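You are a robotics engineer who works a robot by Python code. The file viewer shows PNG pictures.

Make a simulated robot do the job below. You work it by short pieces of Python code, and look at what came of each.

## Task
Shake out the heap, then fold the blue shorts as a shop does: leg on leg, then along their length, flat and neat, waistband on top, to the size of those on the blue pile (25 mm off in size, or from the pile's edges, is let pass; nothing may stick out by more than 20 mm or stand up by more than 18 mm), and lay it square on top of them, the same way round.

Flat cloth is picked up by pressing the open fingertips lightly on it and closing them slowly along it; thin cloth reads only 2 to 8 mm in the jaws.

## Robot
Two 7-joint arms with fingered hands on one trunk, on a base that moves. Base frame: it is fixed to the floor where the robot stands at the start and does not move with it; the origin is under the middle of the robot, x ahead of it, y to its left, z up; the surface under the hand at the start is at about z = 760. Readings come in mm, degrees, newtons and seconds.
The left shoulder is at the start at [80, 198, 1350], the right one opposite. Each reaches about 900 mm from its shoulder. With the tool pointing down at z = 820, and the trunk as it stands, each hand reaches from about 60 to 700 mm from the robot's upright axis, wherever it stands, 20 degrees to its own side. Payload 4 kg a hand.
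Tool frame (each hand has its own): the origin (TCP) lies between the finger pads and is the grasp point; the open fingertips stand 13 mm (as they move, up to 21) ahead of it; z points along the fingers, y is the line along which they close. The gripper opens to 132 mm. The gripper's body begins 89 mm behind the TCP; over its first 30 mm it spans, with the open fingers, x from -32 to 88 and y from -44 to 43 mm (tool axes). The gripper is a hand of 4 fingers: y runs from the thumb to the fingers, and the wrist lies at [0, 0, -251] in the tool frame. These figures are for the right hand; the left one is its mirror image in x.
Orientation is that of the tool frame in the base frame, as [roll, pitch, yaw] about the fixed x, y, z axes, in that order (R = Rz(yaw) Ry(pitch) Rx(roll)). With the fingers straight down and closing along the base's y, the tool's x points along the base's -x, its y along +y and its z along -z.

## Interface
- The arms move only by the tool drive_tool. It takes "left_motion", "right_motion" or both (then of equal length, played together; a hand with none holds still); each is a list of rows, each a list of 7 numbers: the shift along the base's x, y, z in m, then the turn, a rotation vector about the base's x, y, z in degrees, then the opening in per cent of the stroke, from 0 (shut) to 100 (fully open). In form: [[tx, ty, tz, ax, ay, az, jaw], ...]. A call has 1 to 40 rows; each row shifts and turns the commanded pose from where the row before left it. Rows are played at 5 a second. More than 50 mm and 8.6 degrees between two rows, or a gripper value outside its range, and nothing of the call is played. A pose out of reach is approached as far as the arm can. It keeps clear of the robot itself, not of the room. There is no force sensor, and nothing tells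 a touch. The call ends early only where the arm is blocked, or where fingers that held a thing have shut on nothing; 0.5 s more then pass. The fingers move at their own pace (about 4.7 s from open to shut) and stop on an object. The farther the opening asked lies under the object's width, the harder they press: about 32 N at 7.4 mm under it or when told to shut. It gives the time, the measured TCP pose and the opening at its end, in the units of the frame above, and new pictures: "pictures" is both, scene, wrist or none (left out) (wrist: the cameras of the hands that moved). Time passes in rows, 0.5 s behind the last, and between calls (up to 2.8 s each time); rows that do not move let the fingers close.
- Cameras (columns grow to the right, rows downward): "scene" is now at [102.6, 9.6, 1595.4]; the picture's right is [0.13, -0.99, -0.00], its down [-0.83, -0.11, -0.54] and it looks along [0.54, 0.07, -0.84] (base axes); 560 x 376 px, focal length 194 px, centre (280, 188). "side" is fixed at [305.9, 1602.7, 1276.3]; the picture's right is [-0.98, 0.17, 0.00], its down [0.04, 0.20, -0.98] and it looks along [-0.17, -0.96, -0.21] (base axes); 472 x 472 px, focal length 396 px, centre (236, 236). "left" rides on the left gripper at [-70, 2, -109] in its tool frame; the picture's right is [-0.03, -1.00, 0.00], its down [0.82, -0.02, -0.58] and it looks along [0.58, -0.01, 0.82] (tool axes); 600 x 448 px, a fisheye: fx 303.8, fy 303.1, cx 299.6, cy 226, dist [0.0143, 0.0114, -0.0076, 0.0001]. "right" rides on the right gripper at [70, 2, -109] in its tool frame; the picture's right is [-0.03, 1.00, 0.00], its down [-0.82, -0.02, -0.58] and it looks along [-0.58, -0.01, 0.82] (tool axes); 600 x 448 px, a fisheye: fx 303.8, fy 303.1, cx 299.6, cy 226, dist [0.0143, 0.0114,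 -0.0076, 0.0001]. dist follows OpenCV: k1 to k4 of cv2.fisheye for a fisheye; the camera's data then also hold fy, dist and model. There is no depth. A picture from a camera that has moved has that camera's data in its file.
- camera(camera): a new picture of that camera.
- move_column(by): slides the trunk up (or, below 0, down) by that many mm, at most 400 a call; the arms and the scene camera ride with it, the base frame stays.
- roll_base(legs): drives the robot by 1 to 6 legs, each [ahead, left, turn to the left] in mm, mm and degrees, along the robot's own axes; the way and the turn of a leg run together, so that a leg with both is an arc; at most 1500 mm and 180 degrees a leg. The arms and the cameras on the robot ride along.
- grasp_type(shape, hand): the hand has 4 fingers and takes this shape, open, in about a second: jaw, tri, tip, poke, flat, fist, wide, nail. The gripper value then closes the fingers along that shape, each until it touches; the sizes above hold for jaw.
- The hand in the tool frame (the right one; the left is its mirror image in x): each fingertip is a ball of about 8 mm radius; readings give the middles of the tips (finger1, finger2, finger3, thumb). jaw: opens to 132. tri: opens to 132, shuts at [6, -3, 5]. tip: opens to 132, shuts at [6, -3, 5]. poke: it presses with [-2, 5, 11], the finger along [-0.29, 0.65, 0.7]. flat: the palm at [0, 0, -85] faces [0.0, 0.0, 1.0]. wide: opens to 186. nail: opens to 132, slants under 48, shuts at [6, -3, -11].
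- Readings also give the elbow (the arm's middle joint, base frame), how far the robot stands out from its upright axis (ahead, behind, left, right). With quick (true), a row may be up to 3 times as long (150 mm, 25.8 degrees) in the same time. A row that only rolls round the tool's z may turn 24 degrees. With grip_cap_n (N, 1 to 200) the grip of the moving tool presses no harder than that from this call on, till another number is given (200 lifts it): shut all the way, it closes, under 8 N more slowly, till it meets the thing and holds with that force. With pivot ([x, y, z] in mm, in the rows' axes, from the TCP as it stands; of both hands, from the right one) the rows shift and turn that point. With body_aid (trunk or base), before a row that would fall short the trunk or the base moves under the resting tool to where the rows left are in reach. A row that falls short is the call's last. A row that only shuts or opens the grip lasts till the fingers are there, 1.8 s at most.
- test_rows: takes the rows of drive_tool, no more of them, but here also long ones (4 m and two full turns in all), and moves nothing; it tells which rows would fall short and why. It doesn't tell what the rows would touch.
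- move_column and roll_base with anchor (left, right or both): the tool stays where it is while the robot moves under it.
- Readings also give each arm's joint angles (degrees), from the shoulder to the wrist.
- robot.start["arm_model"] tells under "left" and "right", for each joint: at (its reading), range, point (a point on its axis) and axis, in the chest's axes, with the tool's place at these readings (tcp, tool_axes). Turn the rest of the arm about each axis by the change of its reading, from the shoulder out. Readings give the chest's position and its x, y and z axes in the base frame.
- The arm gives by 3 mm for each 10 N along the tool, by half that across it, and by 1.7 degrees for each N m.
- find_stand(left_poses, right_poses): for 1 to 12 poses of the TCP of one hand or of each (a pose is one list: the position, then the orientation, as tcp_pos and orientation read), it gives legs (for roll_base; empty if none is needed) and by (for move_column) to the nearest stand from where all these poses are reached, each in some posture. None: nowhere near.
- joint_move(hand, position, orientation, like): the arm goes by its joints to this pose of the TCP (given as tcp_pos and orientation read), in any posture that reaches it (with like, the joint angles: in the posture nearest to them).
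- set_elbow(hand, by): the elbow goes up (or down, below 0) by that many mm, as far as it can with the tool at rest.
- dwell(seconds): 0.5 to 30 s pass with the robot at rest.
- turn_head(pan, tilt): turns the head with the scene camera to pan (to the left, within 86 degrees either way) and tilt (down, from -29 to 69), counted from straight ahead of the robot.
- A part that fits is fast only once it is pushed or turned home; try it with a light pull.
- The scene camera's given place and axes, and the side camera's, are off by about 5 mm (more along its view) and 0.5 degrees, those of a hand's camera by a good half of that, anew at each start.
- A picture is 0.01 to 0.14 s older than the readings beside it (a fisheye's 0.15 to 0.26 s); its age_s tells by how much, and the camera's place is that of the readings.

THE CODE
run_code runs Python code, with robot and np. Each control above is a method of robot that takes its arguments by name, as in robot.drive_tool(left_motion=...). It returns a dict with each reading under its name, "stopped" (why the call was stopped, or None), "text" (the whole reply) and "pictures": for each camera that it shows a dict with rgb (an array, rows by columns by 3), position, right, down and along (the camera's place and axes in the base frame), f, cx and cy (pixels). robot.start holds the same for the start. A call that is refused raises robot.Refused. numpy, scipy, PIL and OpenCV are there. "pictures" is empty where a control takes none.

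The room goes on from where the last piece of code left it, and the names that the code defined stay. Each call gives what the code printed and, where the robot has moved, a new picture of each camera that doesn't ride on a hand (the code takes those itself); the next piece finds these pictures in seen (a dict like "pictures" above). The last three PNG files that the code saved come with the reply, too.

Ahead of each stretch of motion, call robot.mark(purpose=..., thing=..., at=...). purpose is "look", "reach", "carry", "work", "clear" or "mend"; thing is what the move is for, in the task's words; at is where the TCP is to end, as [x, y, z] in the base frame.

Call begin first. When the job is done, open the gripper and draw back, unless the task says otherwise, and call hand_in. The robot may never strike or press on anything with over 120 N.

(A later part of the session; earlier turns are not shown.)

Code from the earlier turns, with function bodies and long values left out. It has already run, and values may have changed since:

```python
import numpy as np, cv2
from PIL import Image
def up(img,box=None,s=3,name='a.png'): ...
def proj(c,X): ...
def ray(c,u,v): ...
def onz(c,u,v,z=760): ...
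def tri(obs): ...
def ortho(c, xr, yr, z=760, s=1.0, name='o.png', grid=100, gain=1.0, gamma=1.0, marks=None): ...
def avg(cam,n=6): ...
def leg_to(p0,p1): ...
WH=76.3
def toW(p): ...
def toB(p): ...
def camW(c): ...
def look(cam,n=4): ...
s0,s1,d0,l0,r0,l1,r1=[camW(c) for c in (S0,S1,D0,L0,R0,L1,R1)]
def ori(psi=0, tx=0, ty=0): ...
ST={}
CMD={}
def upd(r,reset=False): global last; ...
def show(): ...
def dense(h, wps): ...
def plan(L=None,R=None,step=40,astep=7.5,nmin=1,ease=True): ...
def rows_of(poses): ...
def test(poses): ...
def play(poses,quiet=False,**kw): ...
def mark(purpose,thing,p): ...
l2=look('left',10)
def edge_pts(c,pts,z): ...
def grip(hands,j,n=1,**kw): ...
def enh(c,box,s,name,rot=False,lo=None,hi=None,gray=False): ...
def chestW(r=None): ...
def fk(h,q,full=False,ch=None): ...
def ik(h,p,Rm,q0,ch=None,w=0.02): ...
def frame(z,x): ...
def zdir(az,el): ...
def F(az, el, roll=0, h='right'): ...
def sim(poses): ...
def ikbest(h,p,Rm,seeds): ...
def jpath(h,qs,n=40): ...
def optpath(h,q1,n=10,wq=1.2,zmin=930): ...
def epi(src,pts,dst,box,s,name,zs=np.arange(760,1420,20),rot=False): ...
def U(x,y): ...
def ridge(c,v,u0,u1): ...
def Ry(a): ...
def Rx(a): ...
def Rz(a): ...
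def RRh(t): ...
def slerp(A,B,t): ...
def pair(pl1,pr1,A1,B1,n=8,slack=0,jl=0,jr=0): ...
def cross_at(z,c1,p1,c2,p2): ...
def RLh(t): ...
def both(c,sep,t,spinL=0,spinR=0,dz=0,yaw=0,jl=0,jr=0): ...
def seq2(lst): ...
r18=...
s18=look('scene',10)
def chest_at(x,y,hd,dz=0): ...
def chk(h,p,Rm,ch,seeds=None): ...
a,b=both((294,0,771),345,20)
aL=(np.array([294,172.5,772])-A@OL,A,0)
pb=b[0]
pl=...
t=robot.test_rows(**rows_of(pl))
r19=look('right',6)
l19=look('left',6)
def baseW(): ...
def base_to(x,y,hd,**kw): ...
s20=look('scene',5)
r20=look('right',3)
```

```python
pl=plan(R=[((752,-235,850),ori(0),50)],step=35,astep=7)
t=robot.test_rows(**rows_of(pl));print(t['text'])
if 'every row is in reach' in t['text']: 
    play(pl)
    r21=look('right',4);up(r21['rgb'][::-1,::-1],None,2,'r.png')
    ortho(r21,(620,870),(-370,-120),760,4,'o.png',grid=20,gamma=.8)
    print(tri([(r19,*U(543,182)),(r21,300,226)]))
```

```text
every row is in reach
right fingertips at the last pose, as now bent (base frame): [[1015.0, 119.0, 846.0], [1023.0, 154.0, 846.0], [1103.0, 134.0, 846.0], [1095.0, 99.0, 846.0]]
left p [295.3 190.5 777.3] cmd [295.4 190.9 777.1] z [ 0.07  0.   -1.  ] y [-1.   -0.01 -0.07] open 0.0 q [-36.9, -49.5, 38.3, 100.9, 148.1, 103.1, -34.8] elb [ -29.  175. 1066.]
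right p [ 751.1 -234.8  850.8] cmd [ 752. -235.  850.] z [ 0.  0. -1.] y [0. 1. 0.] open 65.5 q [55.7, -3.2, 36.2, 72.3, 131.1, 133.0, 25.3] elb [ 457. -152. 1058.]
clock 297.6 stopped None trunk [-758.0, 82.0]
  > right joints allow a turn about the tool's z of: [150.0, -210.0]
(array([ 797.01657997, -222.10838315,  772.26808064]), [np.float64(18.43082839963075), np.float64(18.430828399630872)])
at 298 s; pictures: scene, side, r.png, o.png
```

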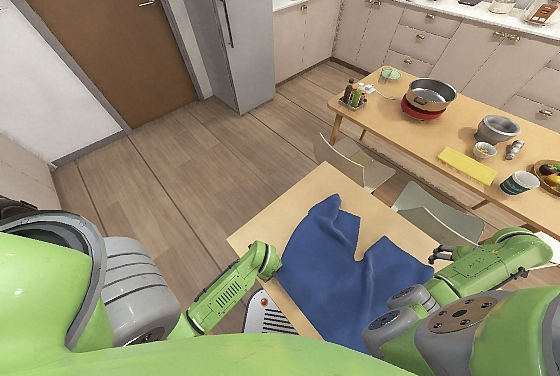

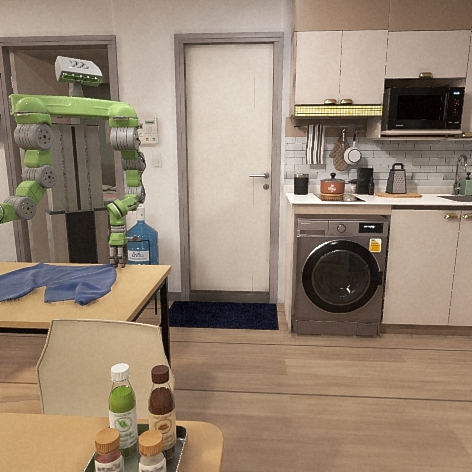

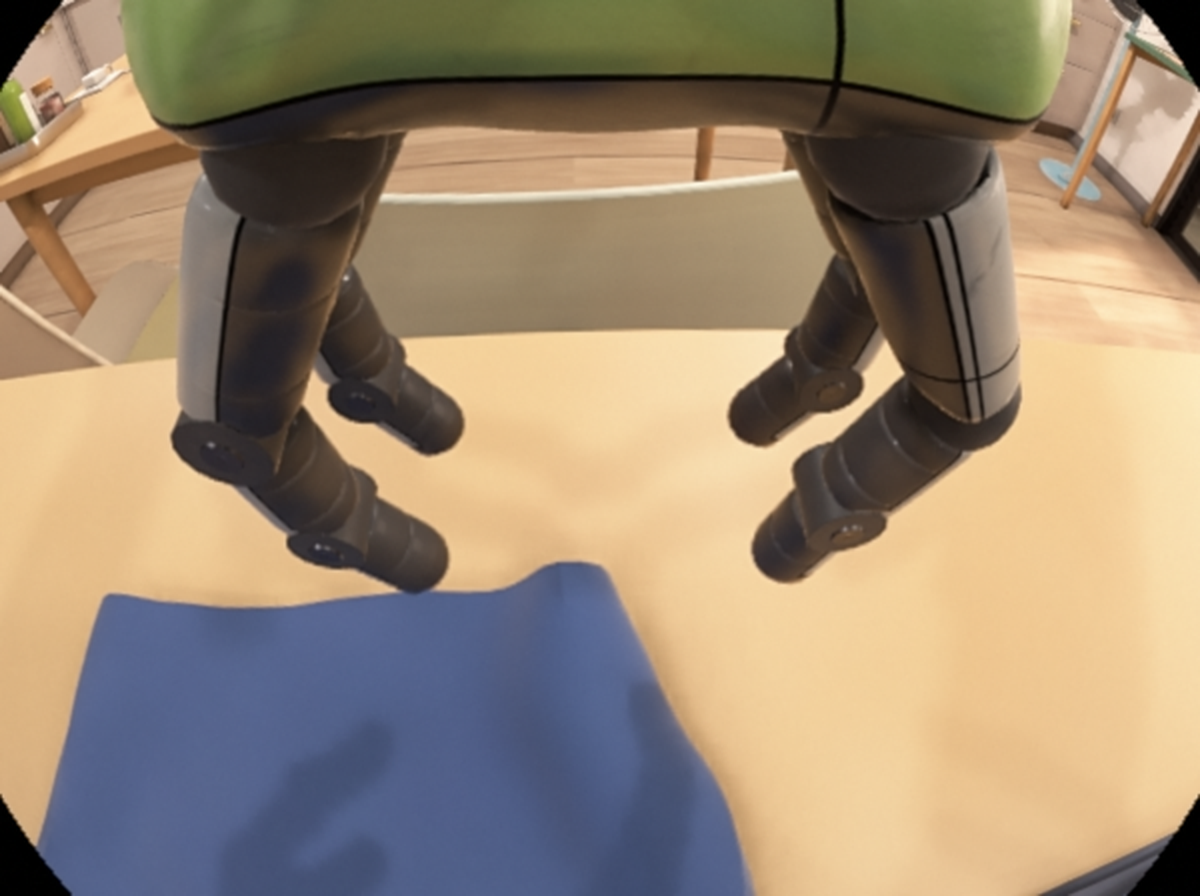

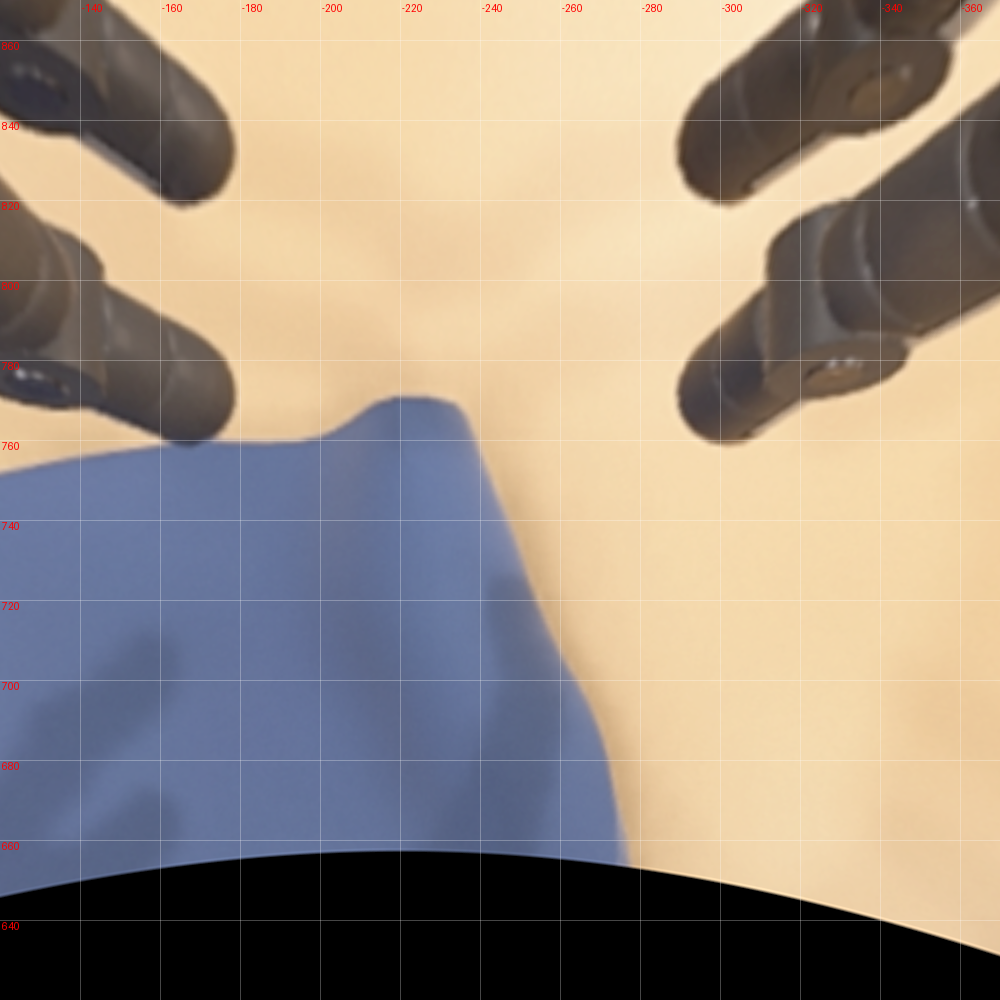

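```python
print(last['right_fingertips'],last['left_fingertips'])
def edge_scan(c,p0,p1,n=12,half=6,vert=True):
    g=cv2.GaussianBlur(c['rgb'].astype(np.float32),(0,0),.8); out=[]
    for t in np.linspace(0,1,n):
        u,v=np.array(p0)*(1-t)+np.array(p1)*t; u=int(round(u));v=int(round(v))
        seg=g[v-half:v+half+1,u] if vert else g[v,u-half:u+half+1]
        d=np.linalg.norm(np.diff(seg,axis=0),axis=1); k=np.argmax(d); w=np.clip(d-d[k]*.4,0,None); o=(w*(np.arange(len(d))+1)).sum()/w.sum()-half
        out.append((u+.5,v+o) if vert else (u+o,v+.5))
    return out
E={'r21':(r21,edge_scan(r21,U(420,335),U(760,329))),'r1':(r1,edge_scan(r1,(220,349),(335,348))),'l2':(l2,edge_scan(l2,(190,303),(380,308))),'r20':(r20,edge_scan(r20,U(560,218),U(700,352)))}
N={'l19':(l19,edge_scan(l19,U(880,620),U(905,860),vert=False)),'l1':(l1,edge_scan(l1,(160,192),(260,192))),'r':(r18,edge_scan(r18,(459,150),(474,20),vert=False))}
for z in (746,750,754):
    print(z,{k:np.array([onz(c,u,v,z) for u,v in e])[:,:2].mean(0).round(1).tolist() for k,(c,e) in {**E,**N}.items()})
print('inner hem corner',tri([(r20,*U(621,690)),(r21,*U(107,594))]))
```

```text
[[18.6, 41.0, 5.0], [-18.0, 41.1, 4.8], [-18.0, -40.5, 5.0], [18.1, -41.0, 5.6]] [[-18.2, 6.9, 6.7], [18.3, 6.4, 5.6], [18.7, -5.0, 4.8], [-17.1, -1.3, 4.7]]
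746 {'r21': [901.4, -231.7], 'r1': [905.2, -199.3], 'l2': [906.2, 181.1], 'r20': [896.8, 207.7], 'l19': [225.0, 244.2], 'l1': [224.6, 278.3], 'r': [233.5, -246.1]}
750 {'r21': [897.3, -231.7], 'r1': [898.6, -198.5], 'l2': [901.2, 181.3], 'r20': [894.0, 203.6], 'l19': [226.6, 244.7], 'l1': [226.8, 277.0], 'r': [234.1, -246.5]}
754 {'r21': [893.1, -231.7], 'r1': [892.1, -197.8], 'l2': [896.3, 181.4], 'r20': [891.3, 199.6], 'l19': [228.2, 245.1], 'l1': [229.0, 275.6], 'r': [234.7, -247.0]}
inner hem corner (array([745.54164387, -29.64560524, 767.16876911]), [np.float64(1.3827384392351556), np.float64(1.3827384392351498)])
at 298 s; pictures: none, as the robot has not moved
```

```python
ZT=751.
RT=ori(8);pT=np.array([664,-268,ZT+12.5])
pl=plan(R=[((675,-265,805),RT,35),(pT+[0,0,14],RT,34),(pT,RT,34)],step=22)
t=robot.test_rows(**rows_of(pl));print(t['text'])
if 'every row is in reach' in t['text']: 
    play(pl);print(last['right_fingertips'])
    r22=look('right',2);up(r22['rgb'][::-1,::-1],None,1.6,'r0.png')
    grip(['right'],0,1);print(last['right_fingertips'])
    r22=look('right',2);up(r22['rgb'][::-1,::-1],None,1.6,'r.png')
```

```text
every row is in reach
right fingertips at the last pose, as now bent (base frame): [[1028.0, 20.0, 759.0], [1031.0, 55.0, 759.0], [1113.0, 47.0, 759.0], [1109.0, 11.0, 759.0]]
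left p [293.3 191.3 777.2] cmd [295.4 190.9 777.1] z [ 0.08 -0.   -1.  ] y [-1.   -0.01 -0.08] open 0.0 q [-37.0, -49.4, 38.2, 100.8, 148.2, 102.9, -34.8] elb [ -29.  175. 1066.]
right p [ 664.2 -267.5  774.3] cmd [ 664.  -268.   763.5] z [ 0.01  0.01 -1.  ] y [-0.14  0.99  0.01] open 46.2 q [65.4, -13.9, 30.0, 79.1, 141.6, 116.9, 17.4] elb [ 386. -139. 1033.]
clock 302.2 stopped None trunk [-758.0, 82.0]
  > right joints allow a turn about the tool's z of: [150.0, -190.0]
[[17.5, 30.4, 3.5], [-18.3, 30.4, 3.8], [-18.7, -30.9, 4.4], [17.9, -31.3, 5.0]]
left p [293.5 191.1 777.4] cmd [295.4 190.9 777.1] z [ 0.08 -0.   -1.  ] y [-1.   -0.01 -0.08] open 0.0 q [-37.0, -49.5, 38.3, 100.9, 148.1, 103.1, -34.8] elb [ -29.  175. 1066.]
right p [ 664.3 -267.3  772.7] cmd [ 664.  -268.   763.5] z [ 0.01  0.01 -1.  ] y [-0.14  0.99  0.01] open 5.2 q [65.5, -13.9, 29.9, 79.2, 141.9, 116.6, 17.4] elb [ 385. -139. 1032.]
clock 305.4 stopped None trunk [-758.0, 82.0]
  > right joints allow a turn about the tool's z of: [150.0, -190.0]
[[18.2, 20.5, 1.8], [-18.0, 20.9, 2.8], [-18.4, 4.9, 0.6], [17.8, 4.6, 2.3]]
at 306 s; pictures: scene, side, r0.png, r.png
```

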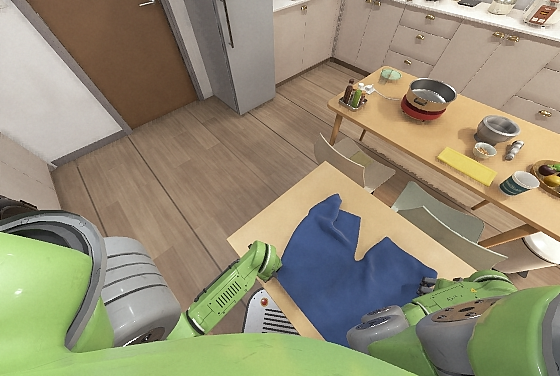

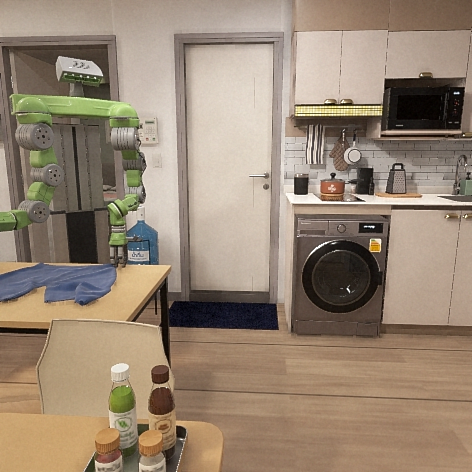

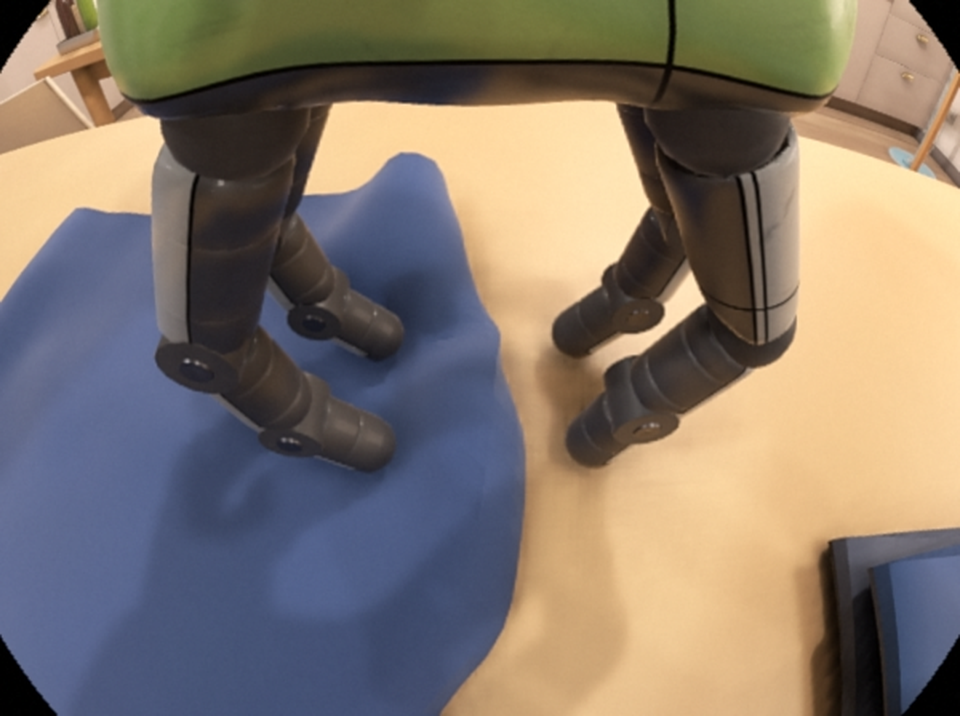

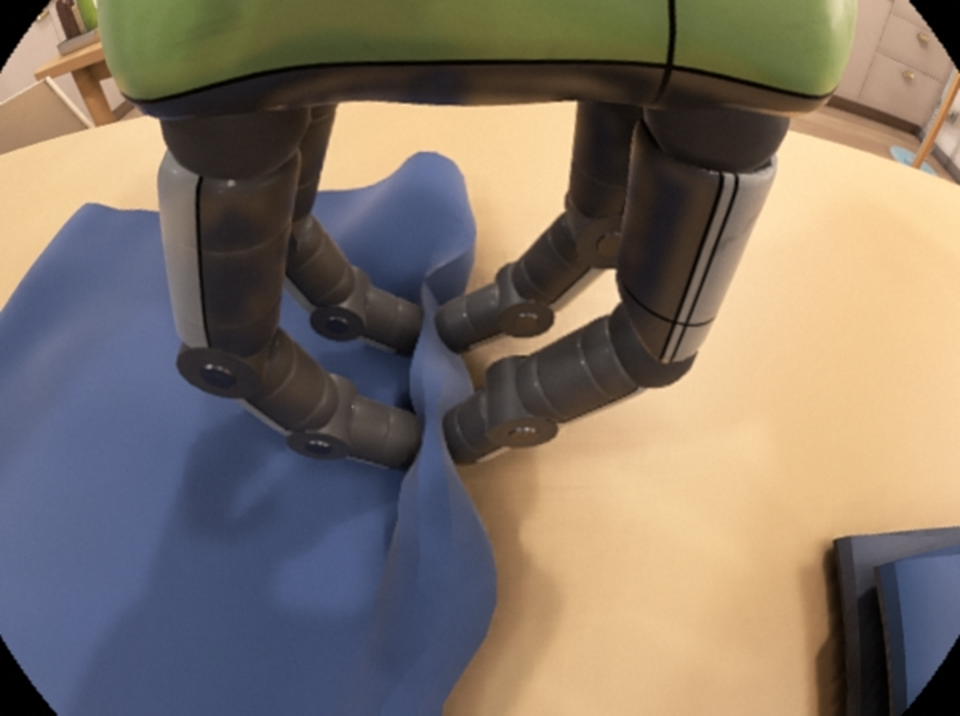

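```python
import inspect
print(CMD); print(ST.keys() if hasattr(ST,'keys') else ST)
c=look('scene',3)
ortho(c,(200,900),(-420,330),757,1.2,'o1.png',50,1.0)
```

```text
{'left': {'p': array([295.39381179, 190.89155548, 777.1       ]), 'R': array([[ 0.00523596, -0.99730014,  0.07324631],
       [-0.99998477, -0.00534973, -0.00135714],
       [ 0.00174533, -0.07323809, -0.99731296]]), 'j': 0.0}, 'right': {'p': array([ 664. , -268. ,  763.5]), 'R': array([[-0.99026807, -0.1391731 ,  0.        ],
       [-0.1391731 ,  0.99026807,  0.        ],
       [-0.        ,  0.        , -1.        ]]), 'j': 0}}
dict_keys(['left', 'right'])
at 308 s; pictures: o1.png
```

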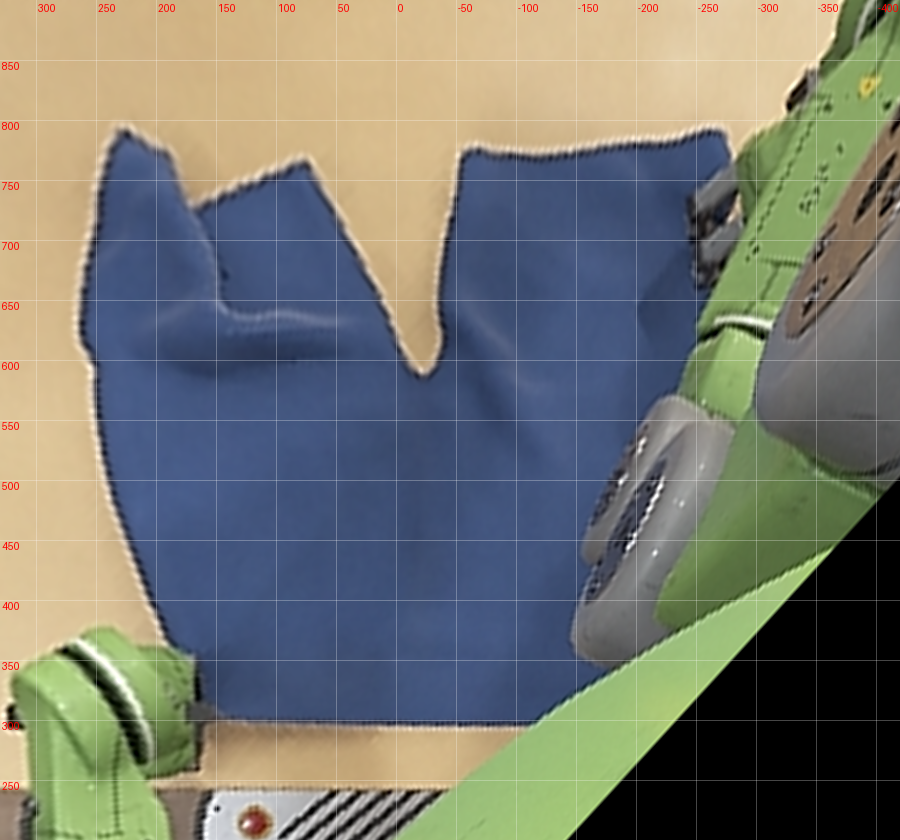

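```python
cr=look('right',3)
Image.fromarray(cr['rgb'].astype(np.uint8)).resize((1200,896),Image.BICUBIC).rotate(180).save('r.png')
cs=look('side',3)
Image.fromarray(cs['rgb'].astype(np.uint8)).resize((944,944),Image.BICUBIC).save('s.png')
Image.fromarray(c['rgb'].astype(np.uint8)).resize((1120,752),Image.BICUBIC).save('sc.png')
show()
```

```text
left p [293.5 191.1 777.4] cmd [295.4 190.9 777.1] z [ 0.08 -0.   -1.  ] y [-1.   -0.01 -0.08] open 0.0 q [-37.0, -49.5, 38.3, 100.9, 148.1, 103.1, -34.8] elb [ -29.  175. 1066.]
right p [ 664.3 -267.3  772.7] cmd [ 664.  -268.   763.5] z [ 0.01  0.01 -1.  ] y [-0.14  0.99  0.01] open 5.2 q [65.5, -13.9, 29.9, 79.2, 141.9, 116.6, 17.4] elb [ 385. -139. 1032.]
clock 305.4 stopped None trunk [-758.0, 82.0]
  > right joints allow a turn about the tool's z of: [150.0, -190.0]
at 311 s; pictures: r.png, s.png, sc.png
```

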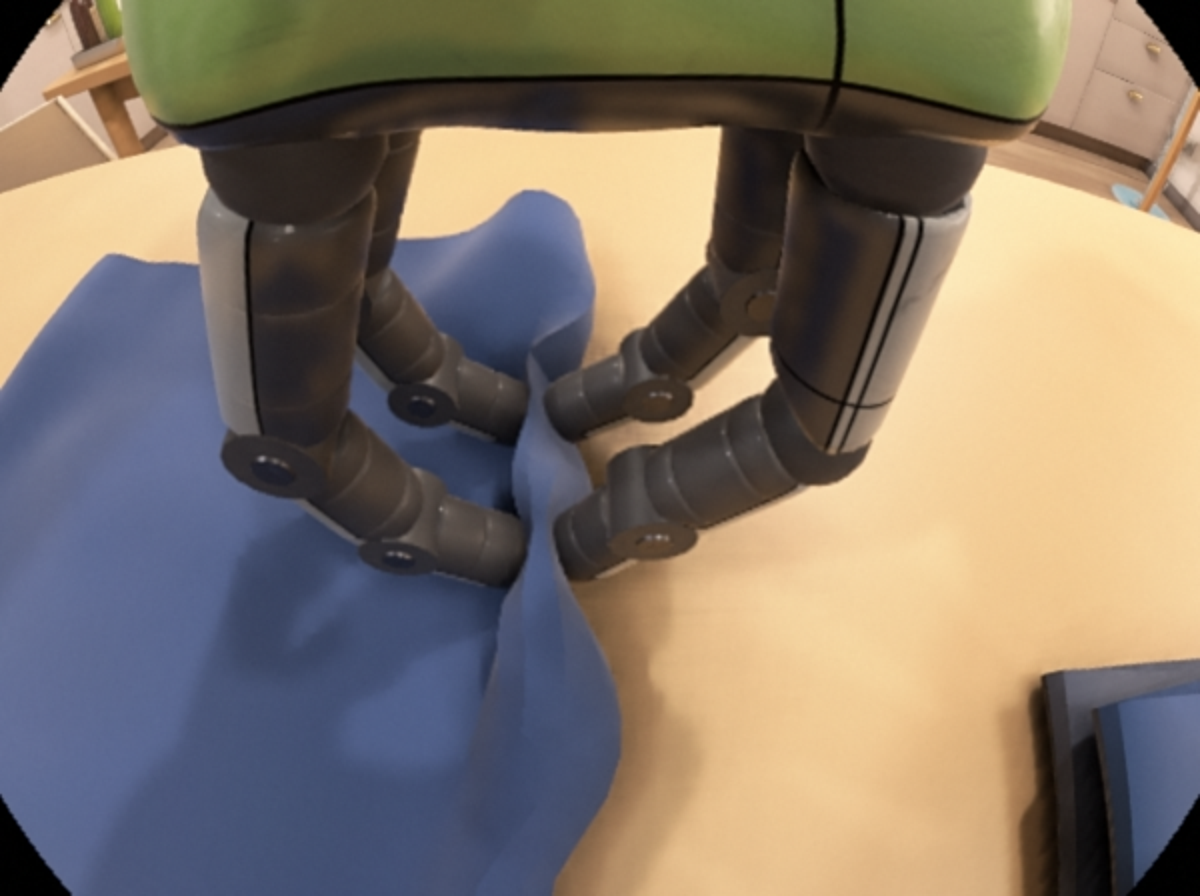

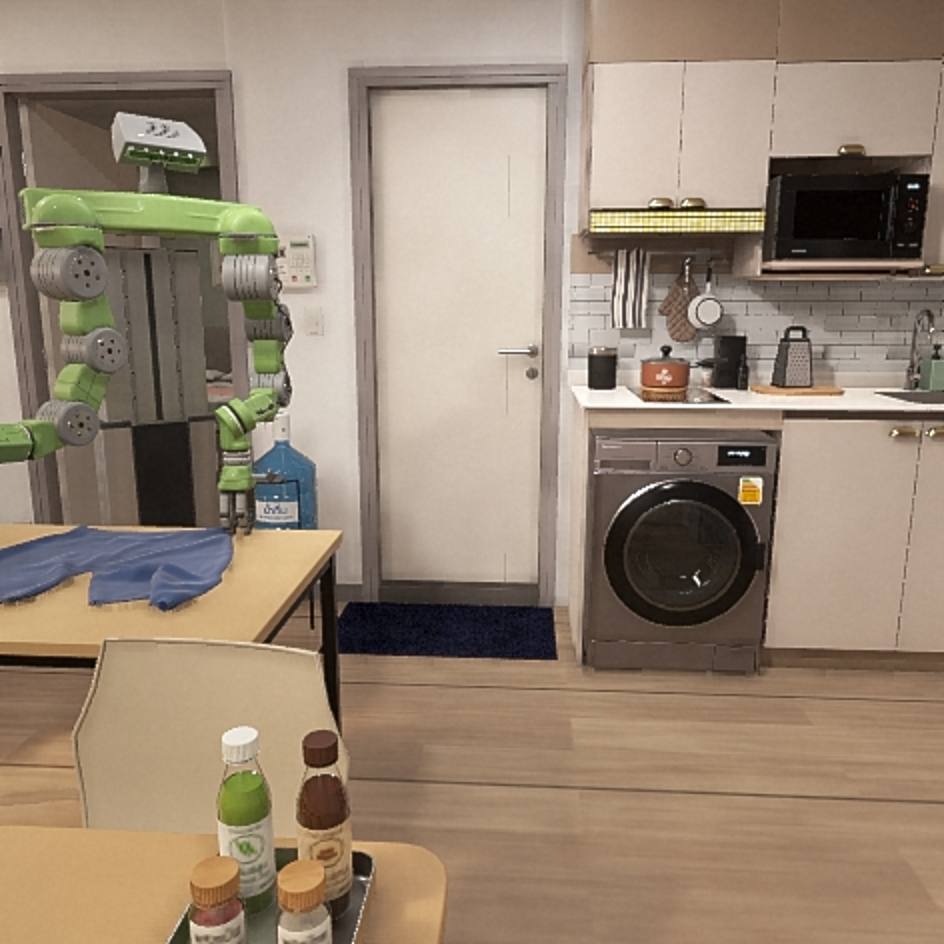

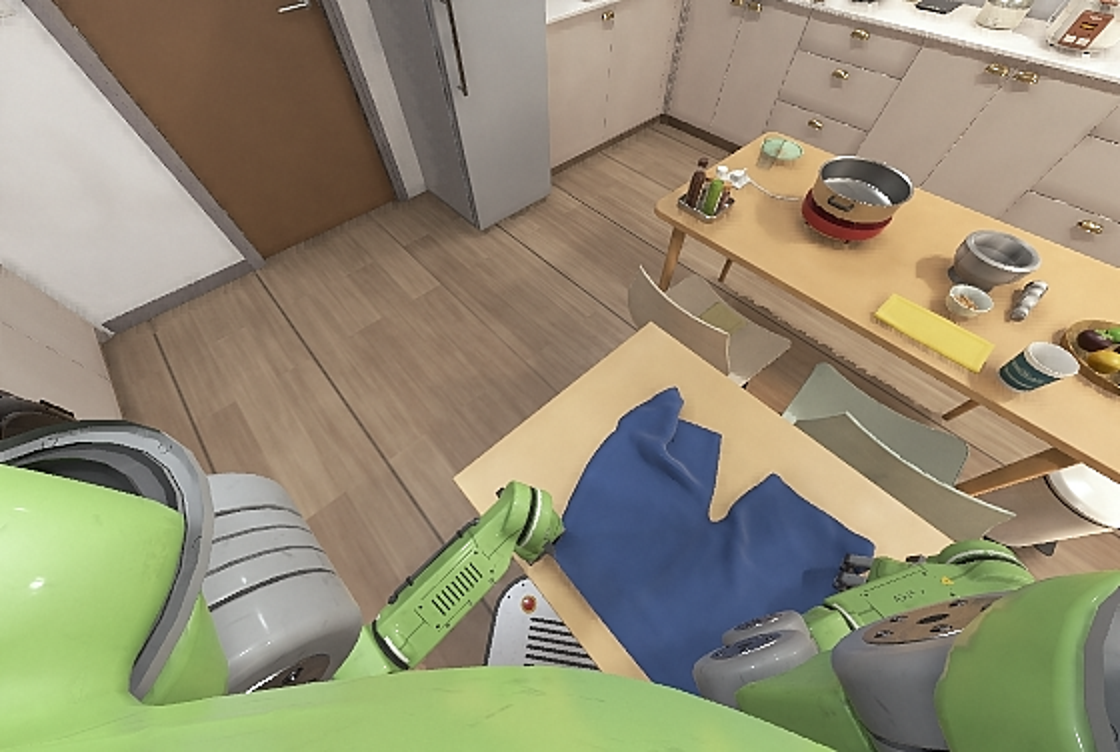

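```python
mark('work','blue shorts: free the tucked hem corner of the right leg',(668,-282,830))
pl=plan(R=[((664,-268,790),ori(8),0),((668,-278,830),ori(8),0)],step=20)
test(pl)
r=play(pl)
cr=look('right',3)
Image.fromarray(cr['rgb'].astype(np.uint8)).resize((1200,896),Image.BICUBIC).rotate(180).save('r.png')
c=look('scene',3)
ortho(c,(200,900),(-420,330),757,1.2,'o1.png',50,1.0)
```

```text
5 rows: every row is in reach
right fingertips at the last pose, as now bent (base frame): [[1058.0, 19.0, 829.0], [1062.0, 55.0, 829.0], [1078.0, 53.0, 830.0], [1075.0, 17.0, 829.0]]
left p [295.  190.4 777.5] cmd [295.4 190.9 777.1] z [ 0.07 -0.   -1.  ] y [-1.   -0.01 -0.07] open 0.0 q [-37.0, -49.5, 38.3, 100.9, 148.1, 103.1, -34.8] elb [ -29.  175. 1066.]
right p [ 666.9 -278.4  830.1] cmd [ 668. -278.  830.] z [-0.  0. -1.] y [-0.14  0.99  0.  ] open 4.9 q [66.3, -16.6, 38.8, 81.6, 132.6, 130.8, 8.1] elb [ 393. -143. 1044.]
clock 313.0 stopped None trunk [-758.0, 82.0]
  > right joints allow a turn about the tool's z of: [170.0, -190.0]
at 314 s; pictures: scene, side, r.png, o1.png
```

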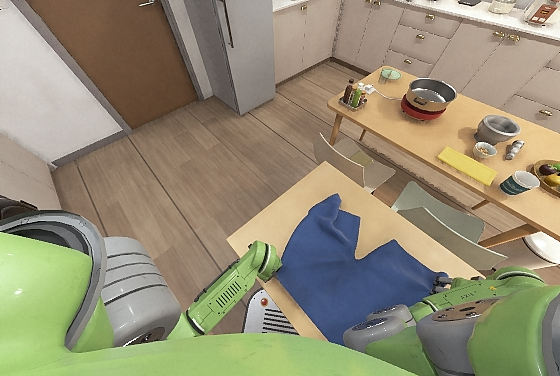

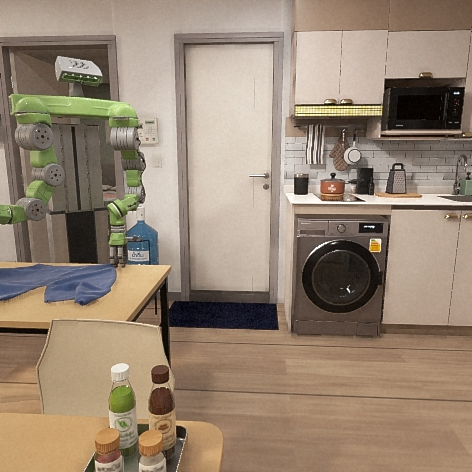

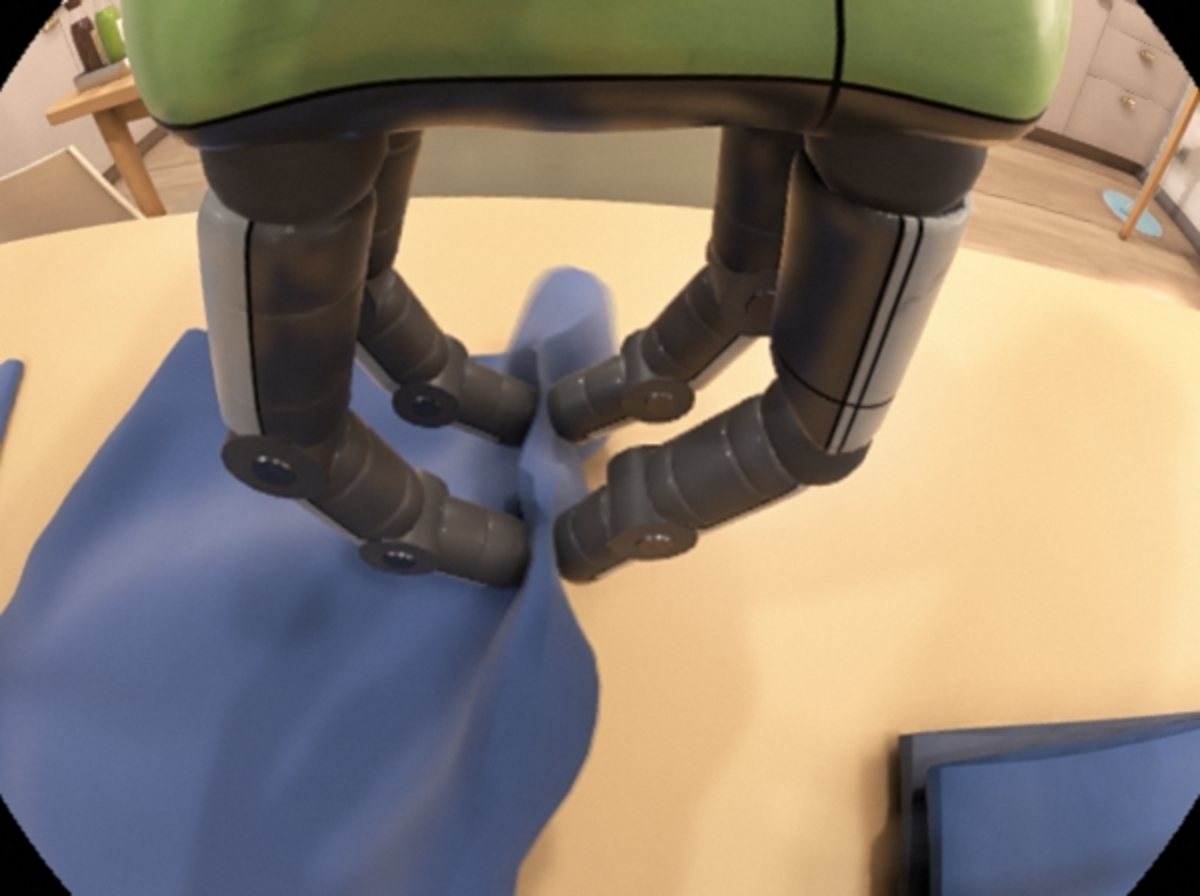

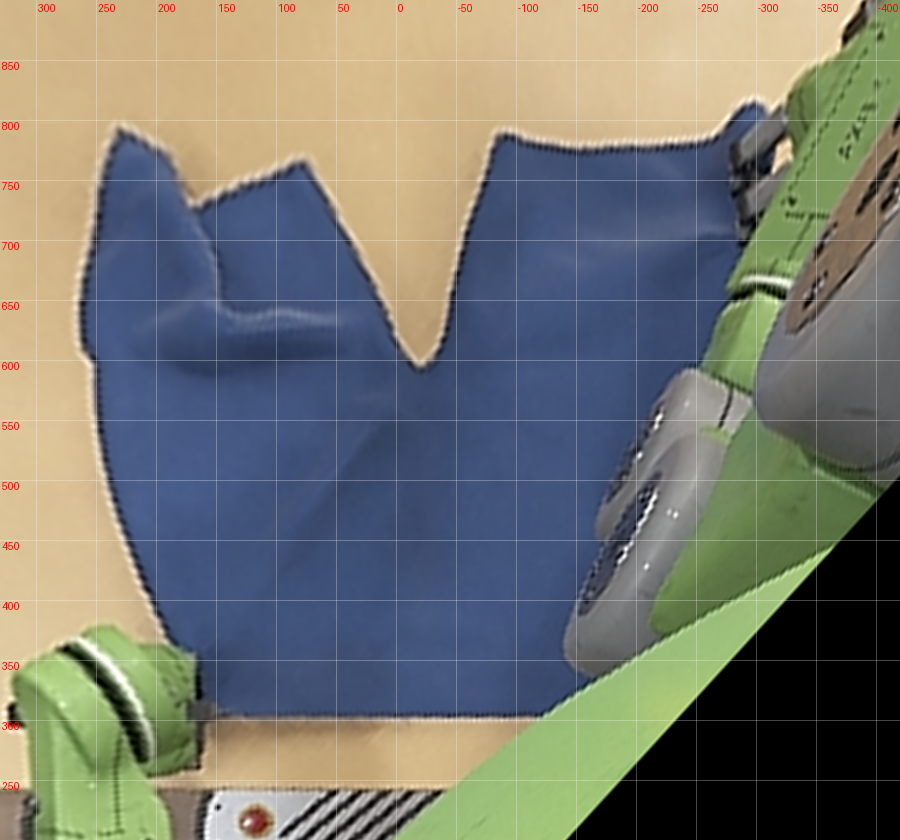

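```python
cr=look('right',5)
enh(cr,(200,120,400,330),5,'r.png',rot=True)
cl=look('left',3)
Image.fromarray(cl['rgb'].astype(np.uint8)).resize((1200,896),Image.BICUBIC).rotate(180).save('l.png')
c=look('scene',6)
enh(c,(380,230,480,320),9,'sc.png')
show()
```

```text
left p [295.  190.4 777.5] cmd [295.4 190.9 777.1] z [ 0.07 -0.   -1.  ] y [-1.   -0.01 -0.07] open 0.0 q [-37.0, -49.5, 38.3, 100.9, 148.1, 103.1, -34.8] elb [ -29.  175. 1066.]
right p [ 666.9 -278.4  830.1] cmd [ 668. -278.  830.] z [-0.  0. -1.] y [-0.14  0.99  0.  ] open 4.9 q [66.3, -16.6, 38.8, 81.6, 132.6, 130.8, 8.1] elb [ 393. -143. 1044.]
clock 313.0 stopped None trunk [-758.0, 82.0]
  > right joints allow a turn about the tool's z of: [170.0, -190.0]
at 318 s; pictures: r.png, l.png, sc.png
```

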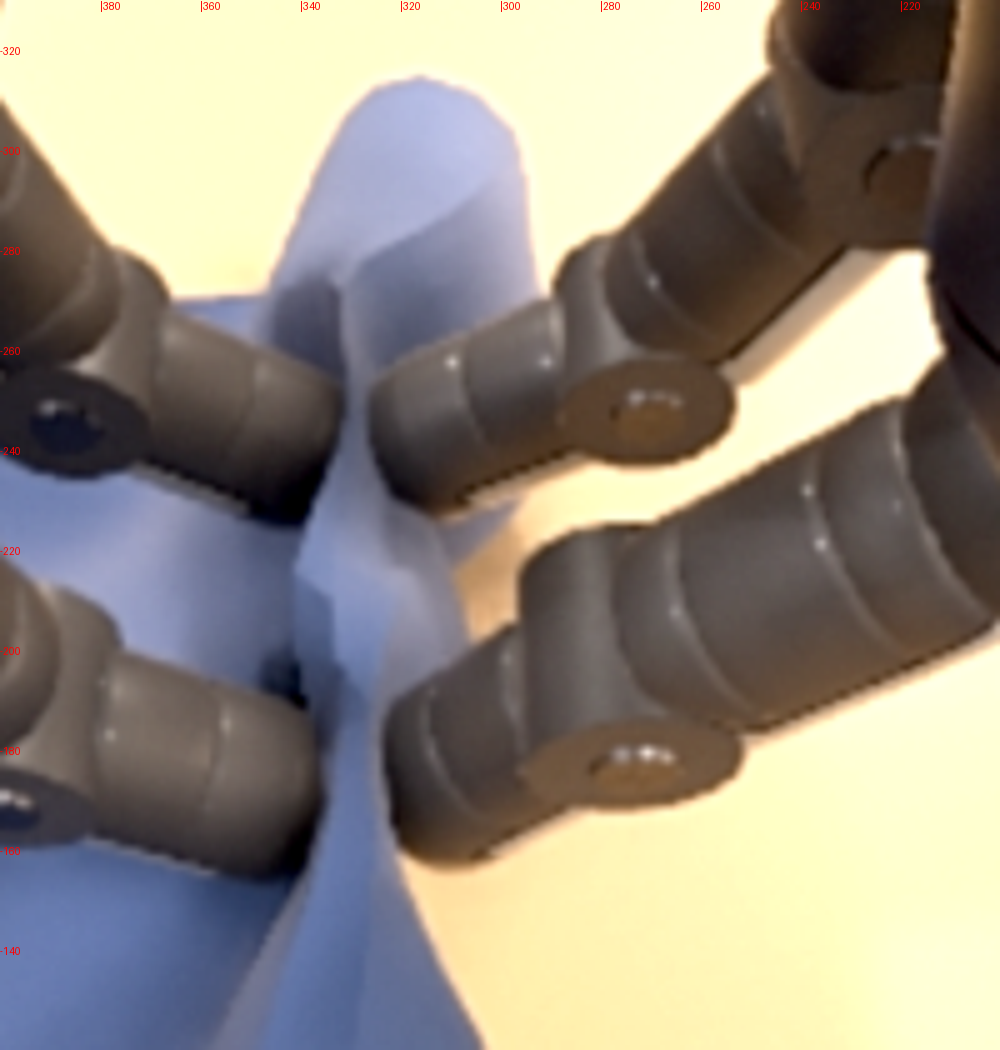

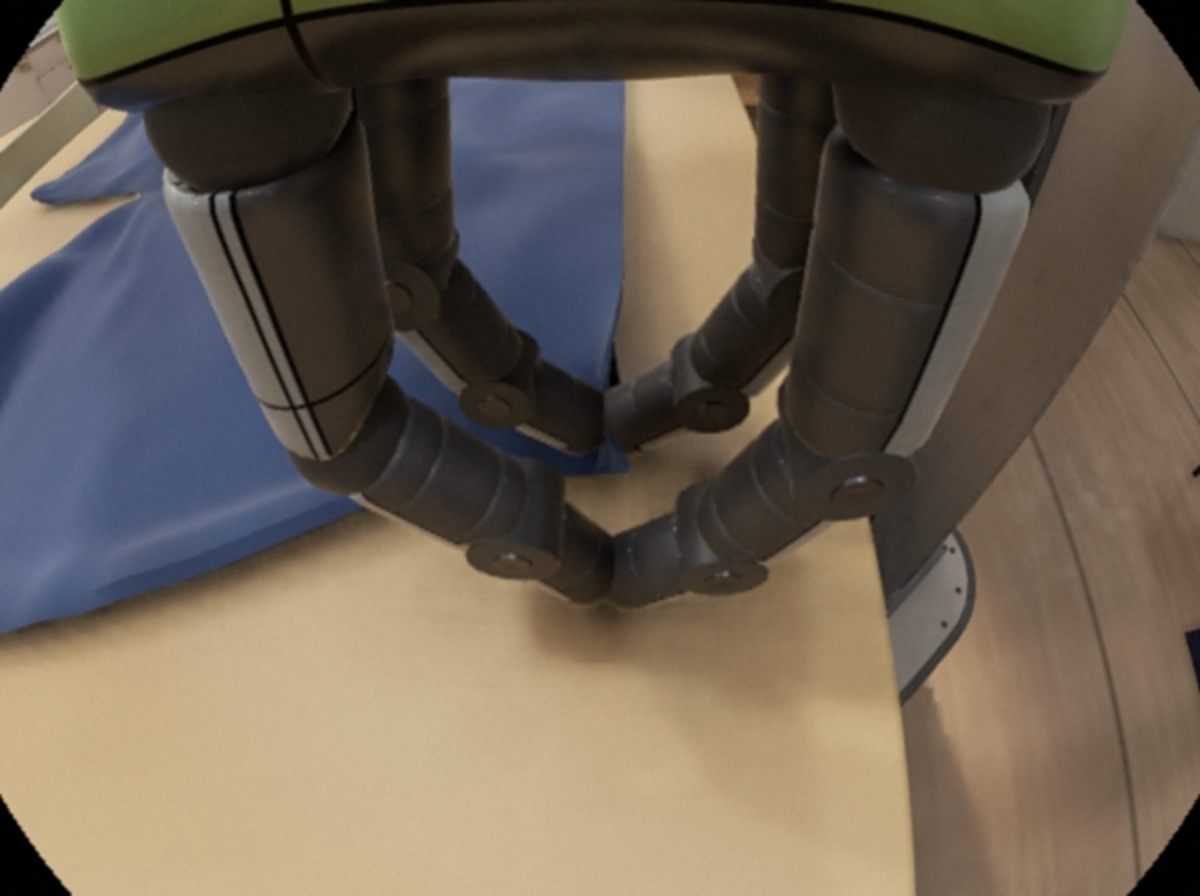

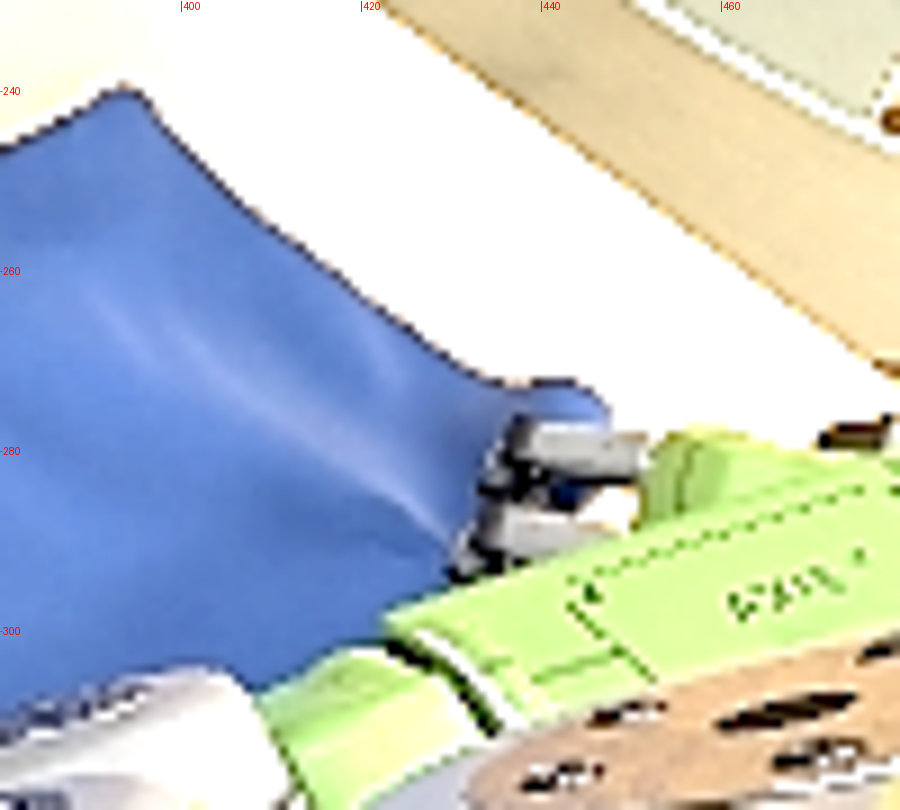

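```python
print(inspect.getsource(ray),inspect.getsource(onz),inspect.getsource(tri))
def onx(c,uv,x):
    d=ray(c,uv); p=c['position']; return p+d*(x-p[0])/d[0]
print(cr.keys())
```

```text
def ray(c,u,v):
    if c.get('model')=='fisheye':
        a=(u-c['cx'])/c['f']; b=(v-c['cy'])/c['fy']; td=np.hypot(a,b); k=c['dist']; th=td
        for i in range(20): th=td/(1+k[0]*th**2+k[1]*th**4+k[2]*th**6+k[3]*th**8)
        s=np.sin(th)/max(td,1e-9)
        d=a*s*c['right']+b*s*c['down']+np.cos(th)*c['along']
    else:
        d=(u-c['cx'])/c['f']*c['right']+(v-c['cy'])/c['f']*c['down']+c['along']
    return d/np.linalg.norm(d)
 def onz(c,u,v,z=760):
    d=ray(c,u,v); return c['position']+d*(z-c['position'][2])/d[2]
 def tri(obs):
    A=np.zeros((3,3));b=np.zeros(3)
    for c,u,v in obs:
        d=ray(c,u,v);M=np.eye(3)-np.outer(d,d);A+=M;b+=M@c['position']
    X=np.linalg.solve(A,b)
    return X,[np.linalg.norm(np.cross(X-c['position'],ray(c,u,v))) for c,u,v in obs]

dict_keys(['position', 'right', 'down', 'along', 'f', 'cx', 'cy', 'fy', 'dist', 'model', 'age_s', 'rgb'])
at 318 s; pictures: none, as the robot has not moved
```

```python
def onx(c,u,v,x):
    d=ray(c,u,v); p=c['position']; return p+d*(x-p[0])/d[0]
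for uv in [(316,315),(298,297),(332,273),(297,228),(310,218),(345,270),(365,270)]:
    print(uv,[onx(cr,*uv,x).round() for x in (720,740,760)],onz(cr,*uv,760).round())
print('inner hem',onz(cr,*U(195,330),762).round(),'left inner hem',onz(cr,*U(15,360),762).round())
print(tri([(cr,316,315),(c,444,272.5)]))
ortho(cr,(560,860),(-400,0),760,2.2,'o2.png',50)
```

```text
(316, 315) [array([ 720., -263.,  842.]), array([ 740., -259.,  826.]), array([ 760., -256.,  810.])] [ 823. -244.  760.]
(298, 297) [array([ 720., -272.,  830.]), array([ 740., -270.,  812.]), array([ 760., -268.,  795.])] [ 799. -264.  760.]
(332, 273) [array([ 720., -252.,  809.]), array([ 740., -247.,  788.]), array([ 760., -241.,  767.])] [ 767. -239.  760.]
(297, 228) [array([ 720., -273.,  767.]), array([ 740., -271.,  739.]), array([ 760., -269.,  711.])] [ 725. -273.  760.]
(310, 218) [array([ 720., -263.,  753.]), array([ 740., -260.,  723.]), array([ 760., -256.,  692.])] [ 715. -264.  760.]
(345, 270) [array([ 720., -244.,  806.]), array([ 740., -237.,  784.]), array([ 760., -230.,  763.])] [ 763. -229.  760.]
(365, 270) [array([ 720., -231.,  805.]), array([ 740., -222.,  783.]), array([ 760., -213.,  761.])] [ 761. -212.  760.]
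inner hem [769. -61. 762.] left inner hem [744.  90. 762.]
(array([ 761.90871852, -260.11859456,  816.83520169]), [np.float64(7.69284646919095), np.float64(7.692846469191051)])
at 318 s; pictures: o2.png
```

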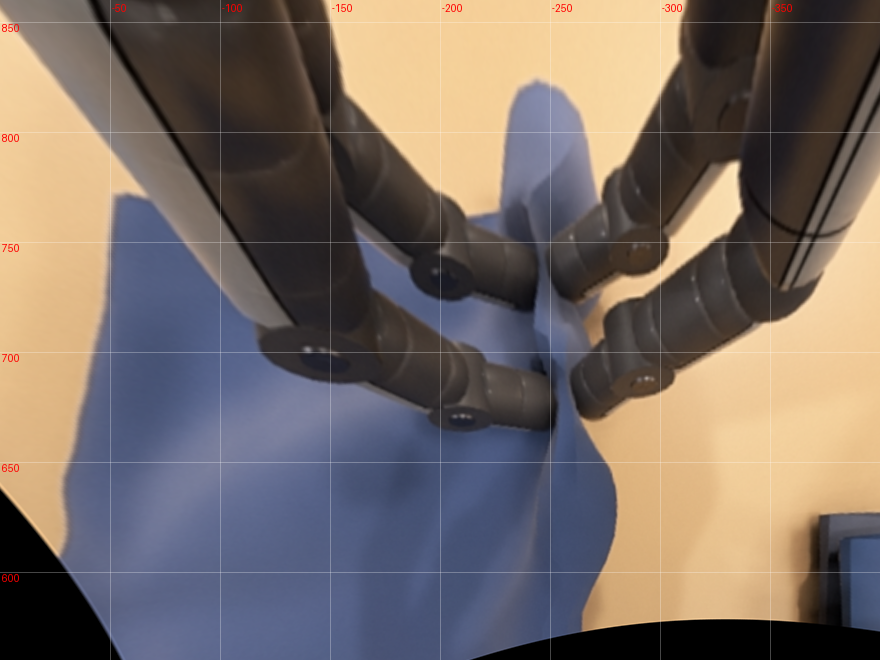

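```python
mark('work','blue shorts: lay the right leg flat',(667,-286,779))
pl=plan(R=[((667,-286,800),ori(8),0),((667,-288,779),ori(8),0)],step=18)
test(pl); r=play(pl,quiet=True)
mark('clear','blue shorts, right leg',(650,-290,860))
r=grip(['right'],24,1,quiet=True)
pl=plan(R=[((667,-294,800),ori(8),28),((650,-280,870),ori(6),40)],step=30)
r=play(pl)
cr=look('right',3)
ortho(cr,(500,860),(-400,0),760,2.2,'o2.png',50)
c=look('scene',3)
ortho(c,(200,900),(-420,330),757,1.2,'o1.png',50,1.0)
```

```text
4 rows: every row is in reach
right fingertips at the last pose, as now bent (base frame): [[1068.0, 16.0, 778.0], [1072.0, 52.0, 778.0], [1087.0, 50.0, 779.0], [1085.0, 14.0, 778.0]]
left p [295.  190.3 777.4] cmd [295.4 190.9 777.1] z [ 0.07 -0.   -1.  ] y [-1.   -0.01 -0.07] open 0.0 q [-37.0, -49.5, 38.3, 100.9, 148.1, 103.1, -34.8] elb [ -29.  175. 1066.]
right p [ 649.6 -280.2  870.9] cmd [ 650. -280.  870.] z [ 0.    0.01 -1.  ] y [-0.1   0.99  0.01] open 51.4 q [68.0, -22.2, 46.8, 85.1, 125.2, 141.5, 1.0] elb [ 385. -140. 1054.]
clock 322.1 stopped None trunk [-758.0, 82.0]
  > right joints allow a turn about the tool's z of: [180.0, -190.0]
at 323 s; pictures: scene, side, o2.png, o1.png
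```

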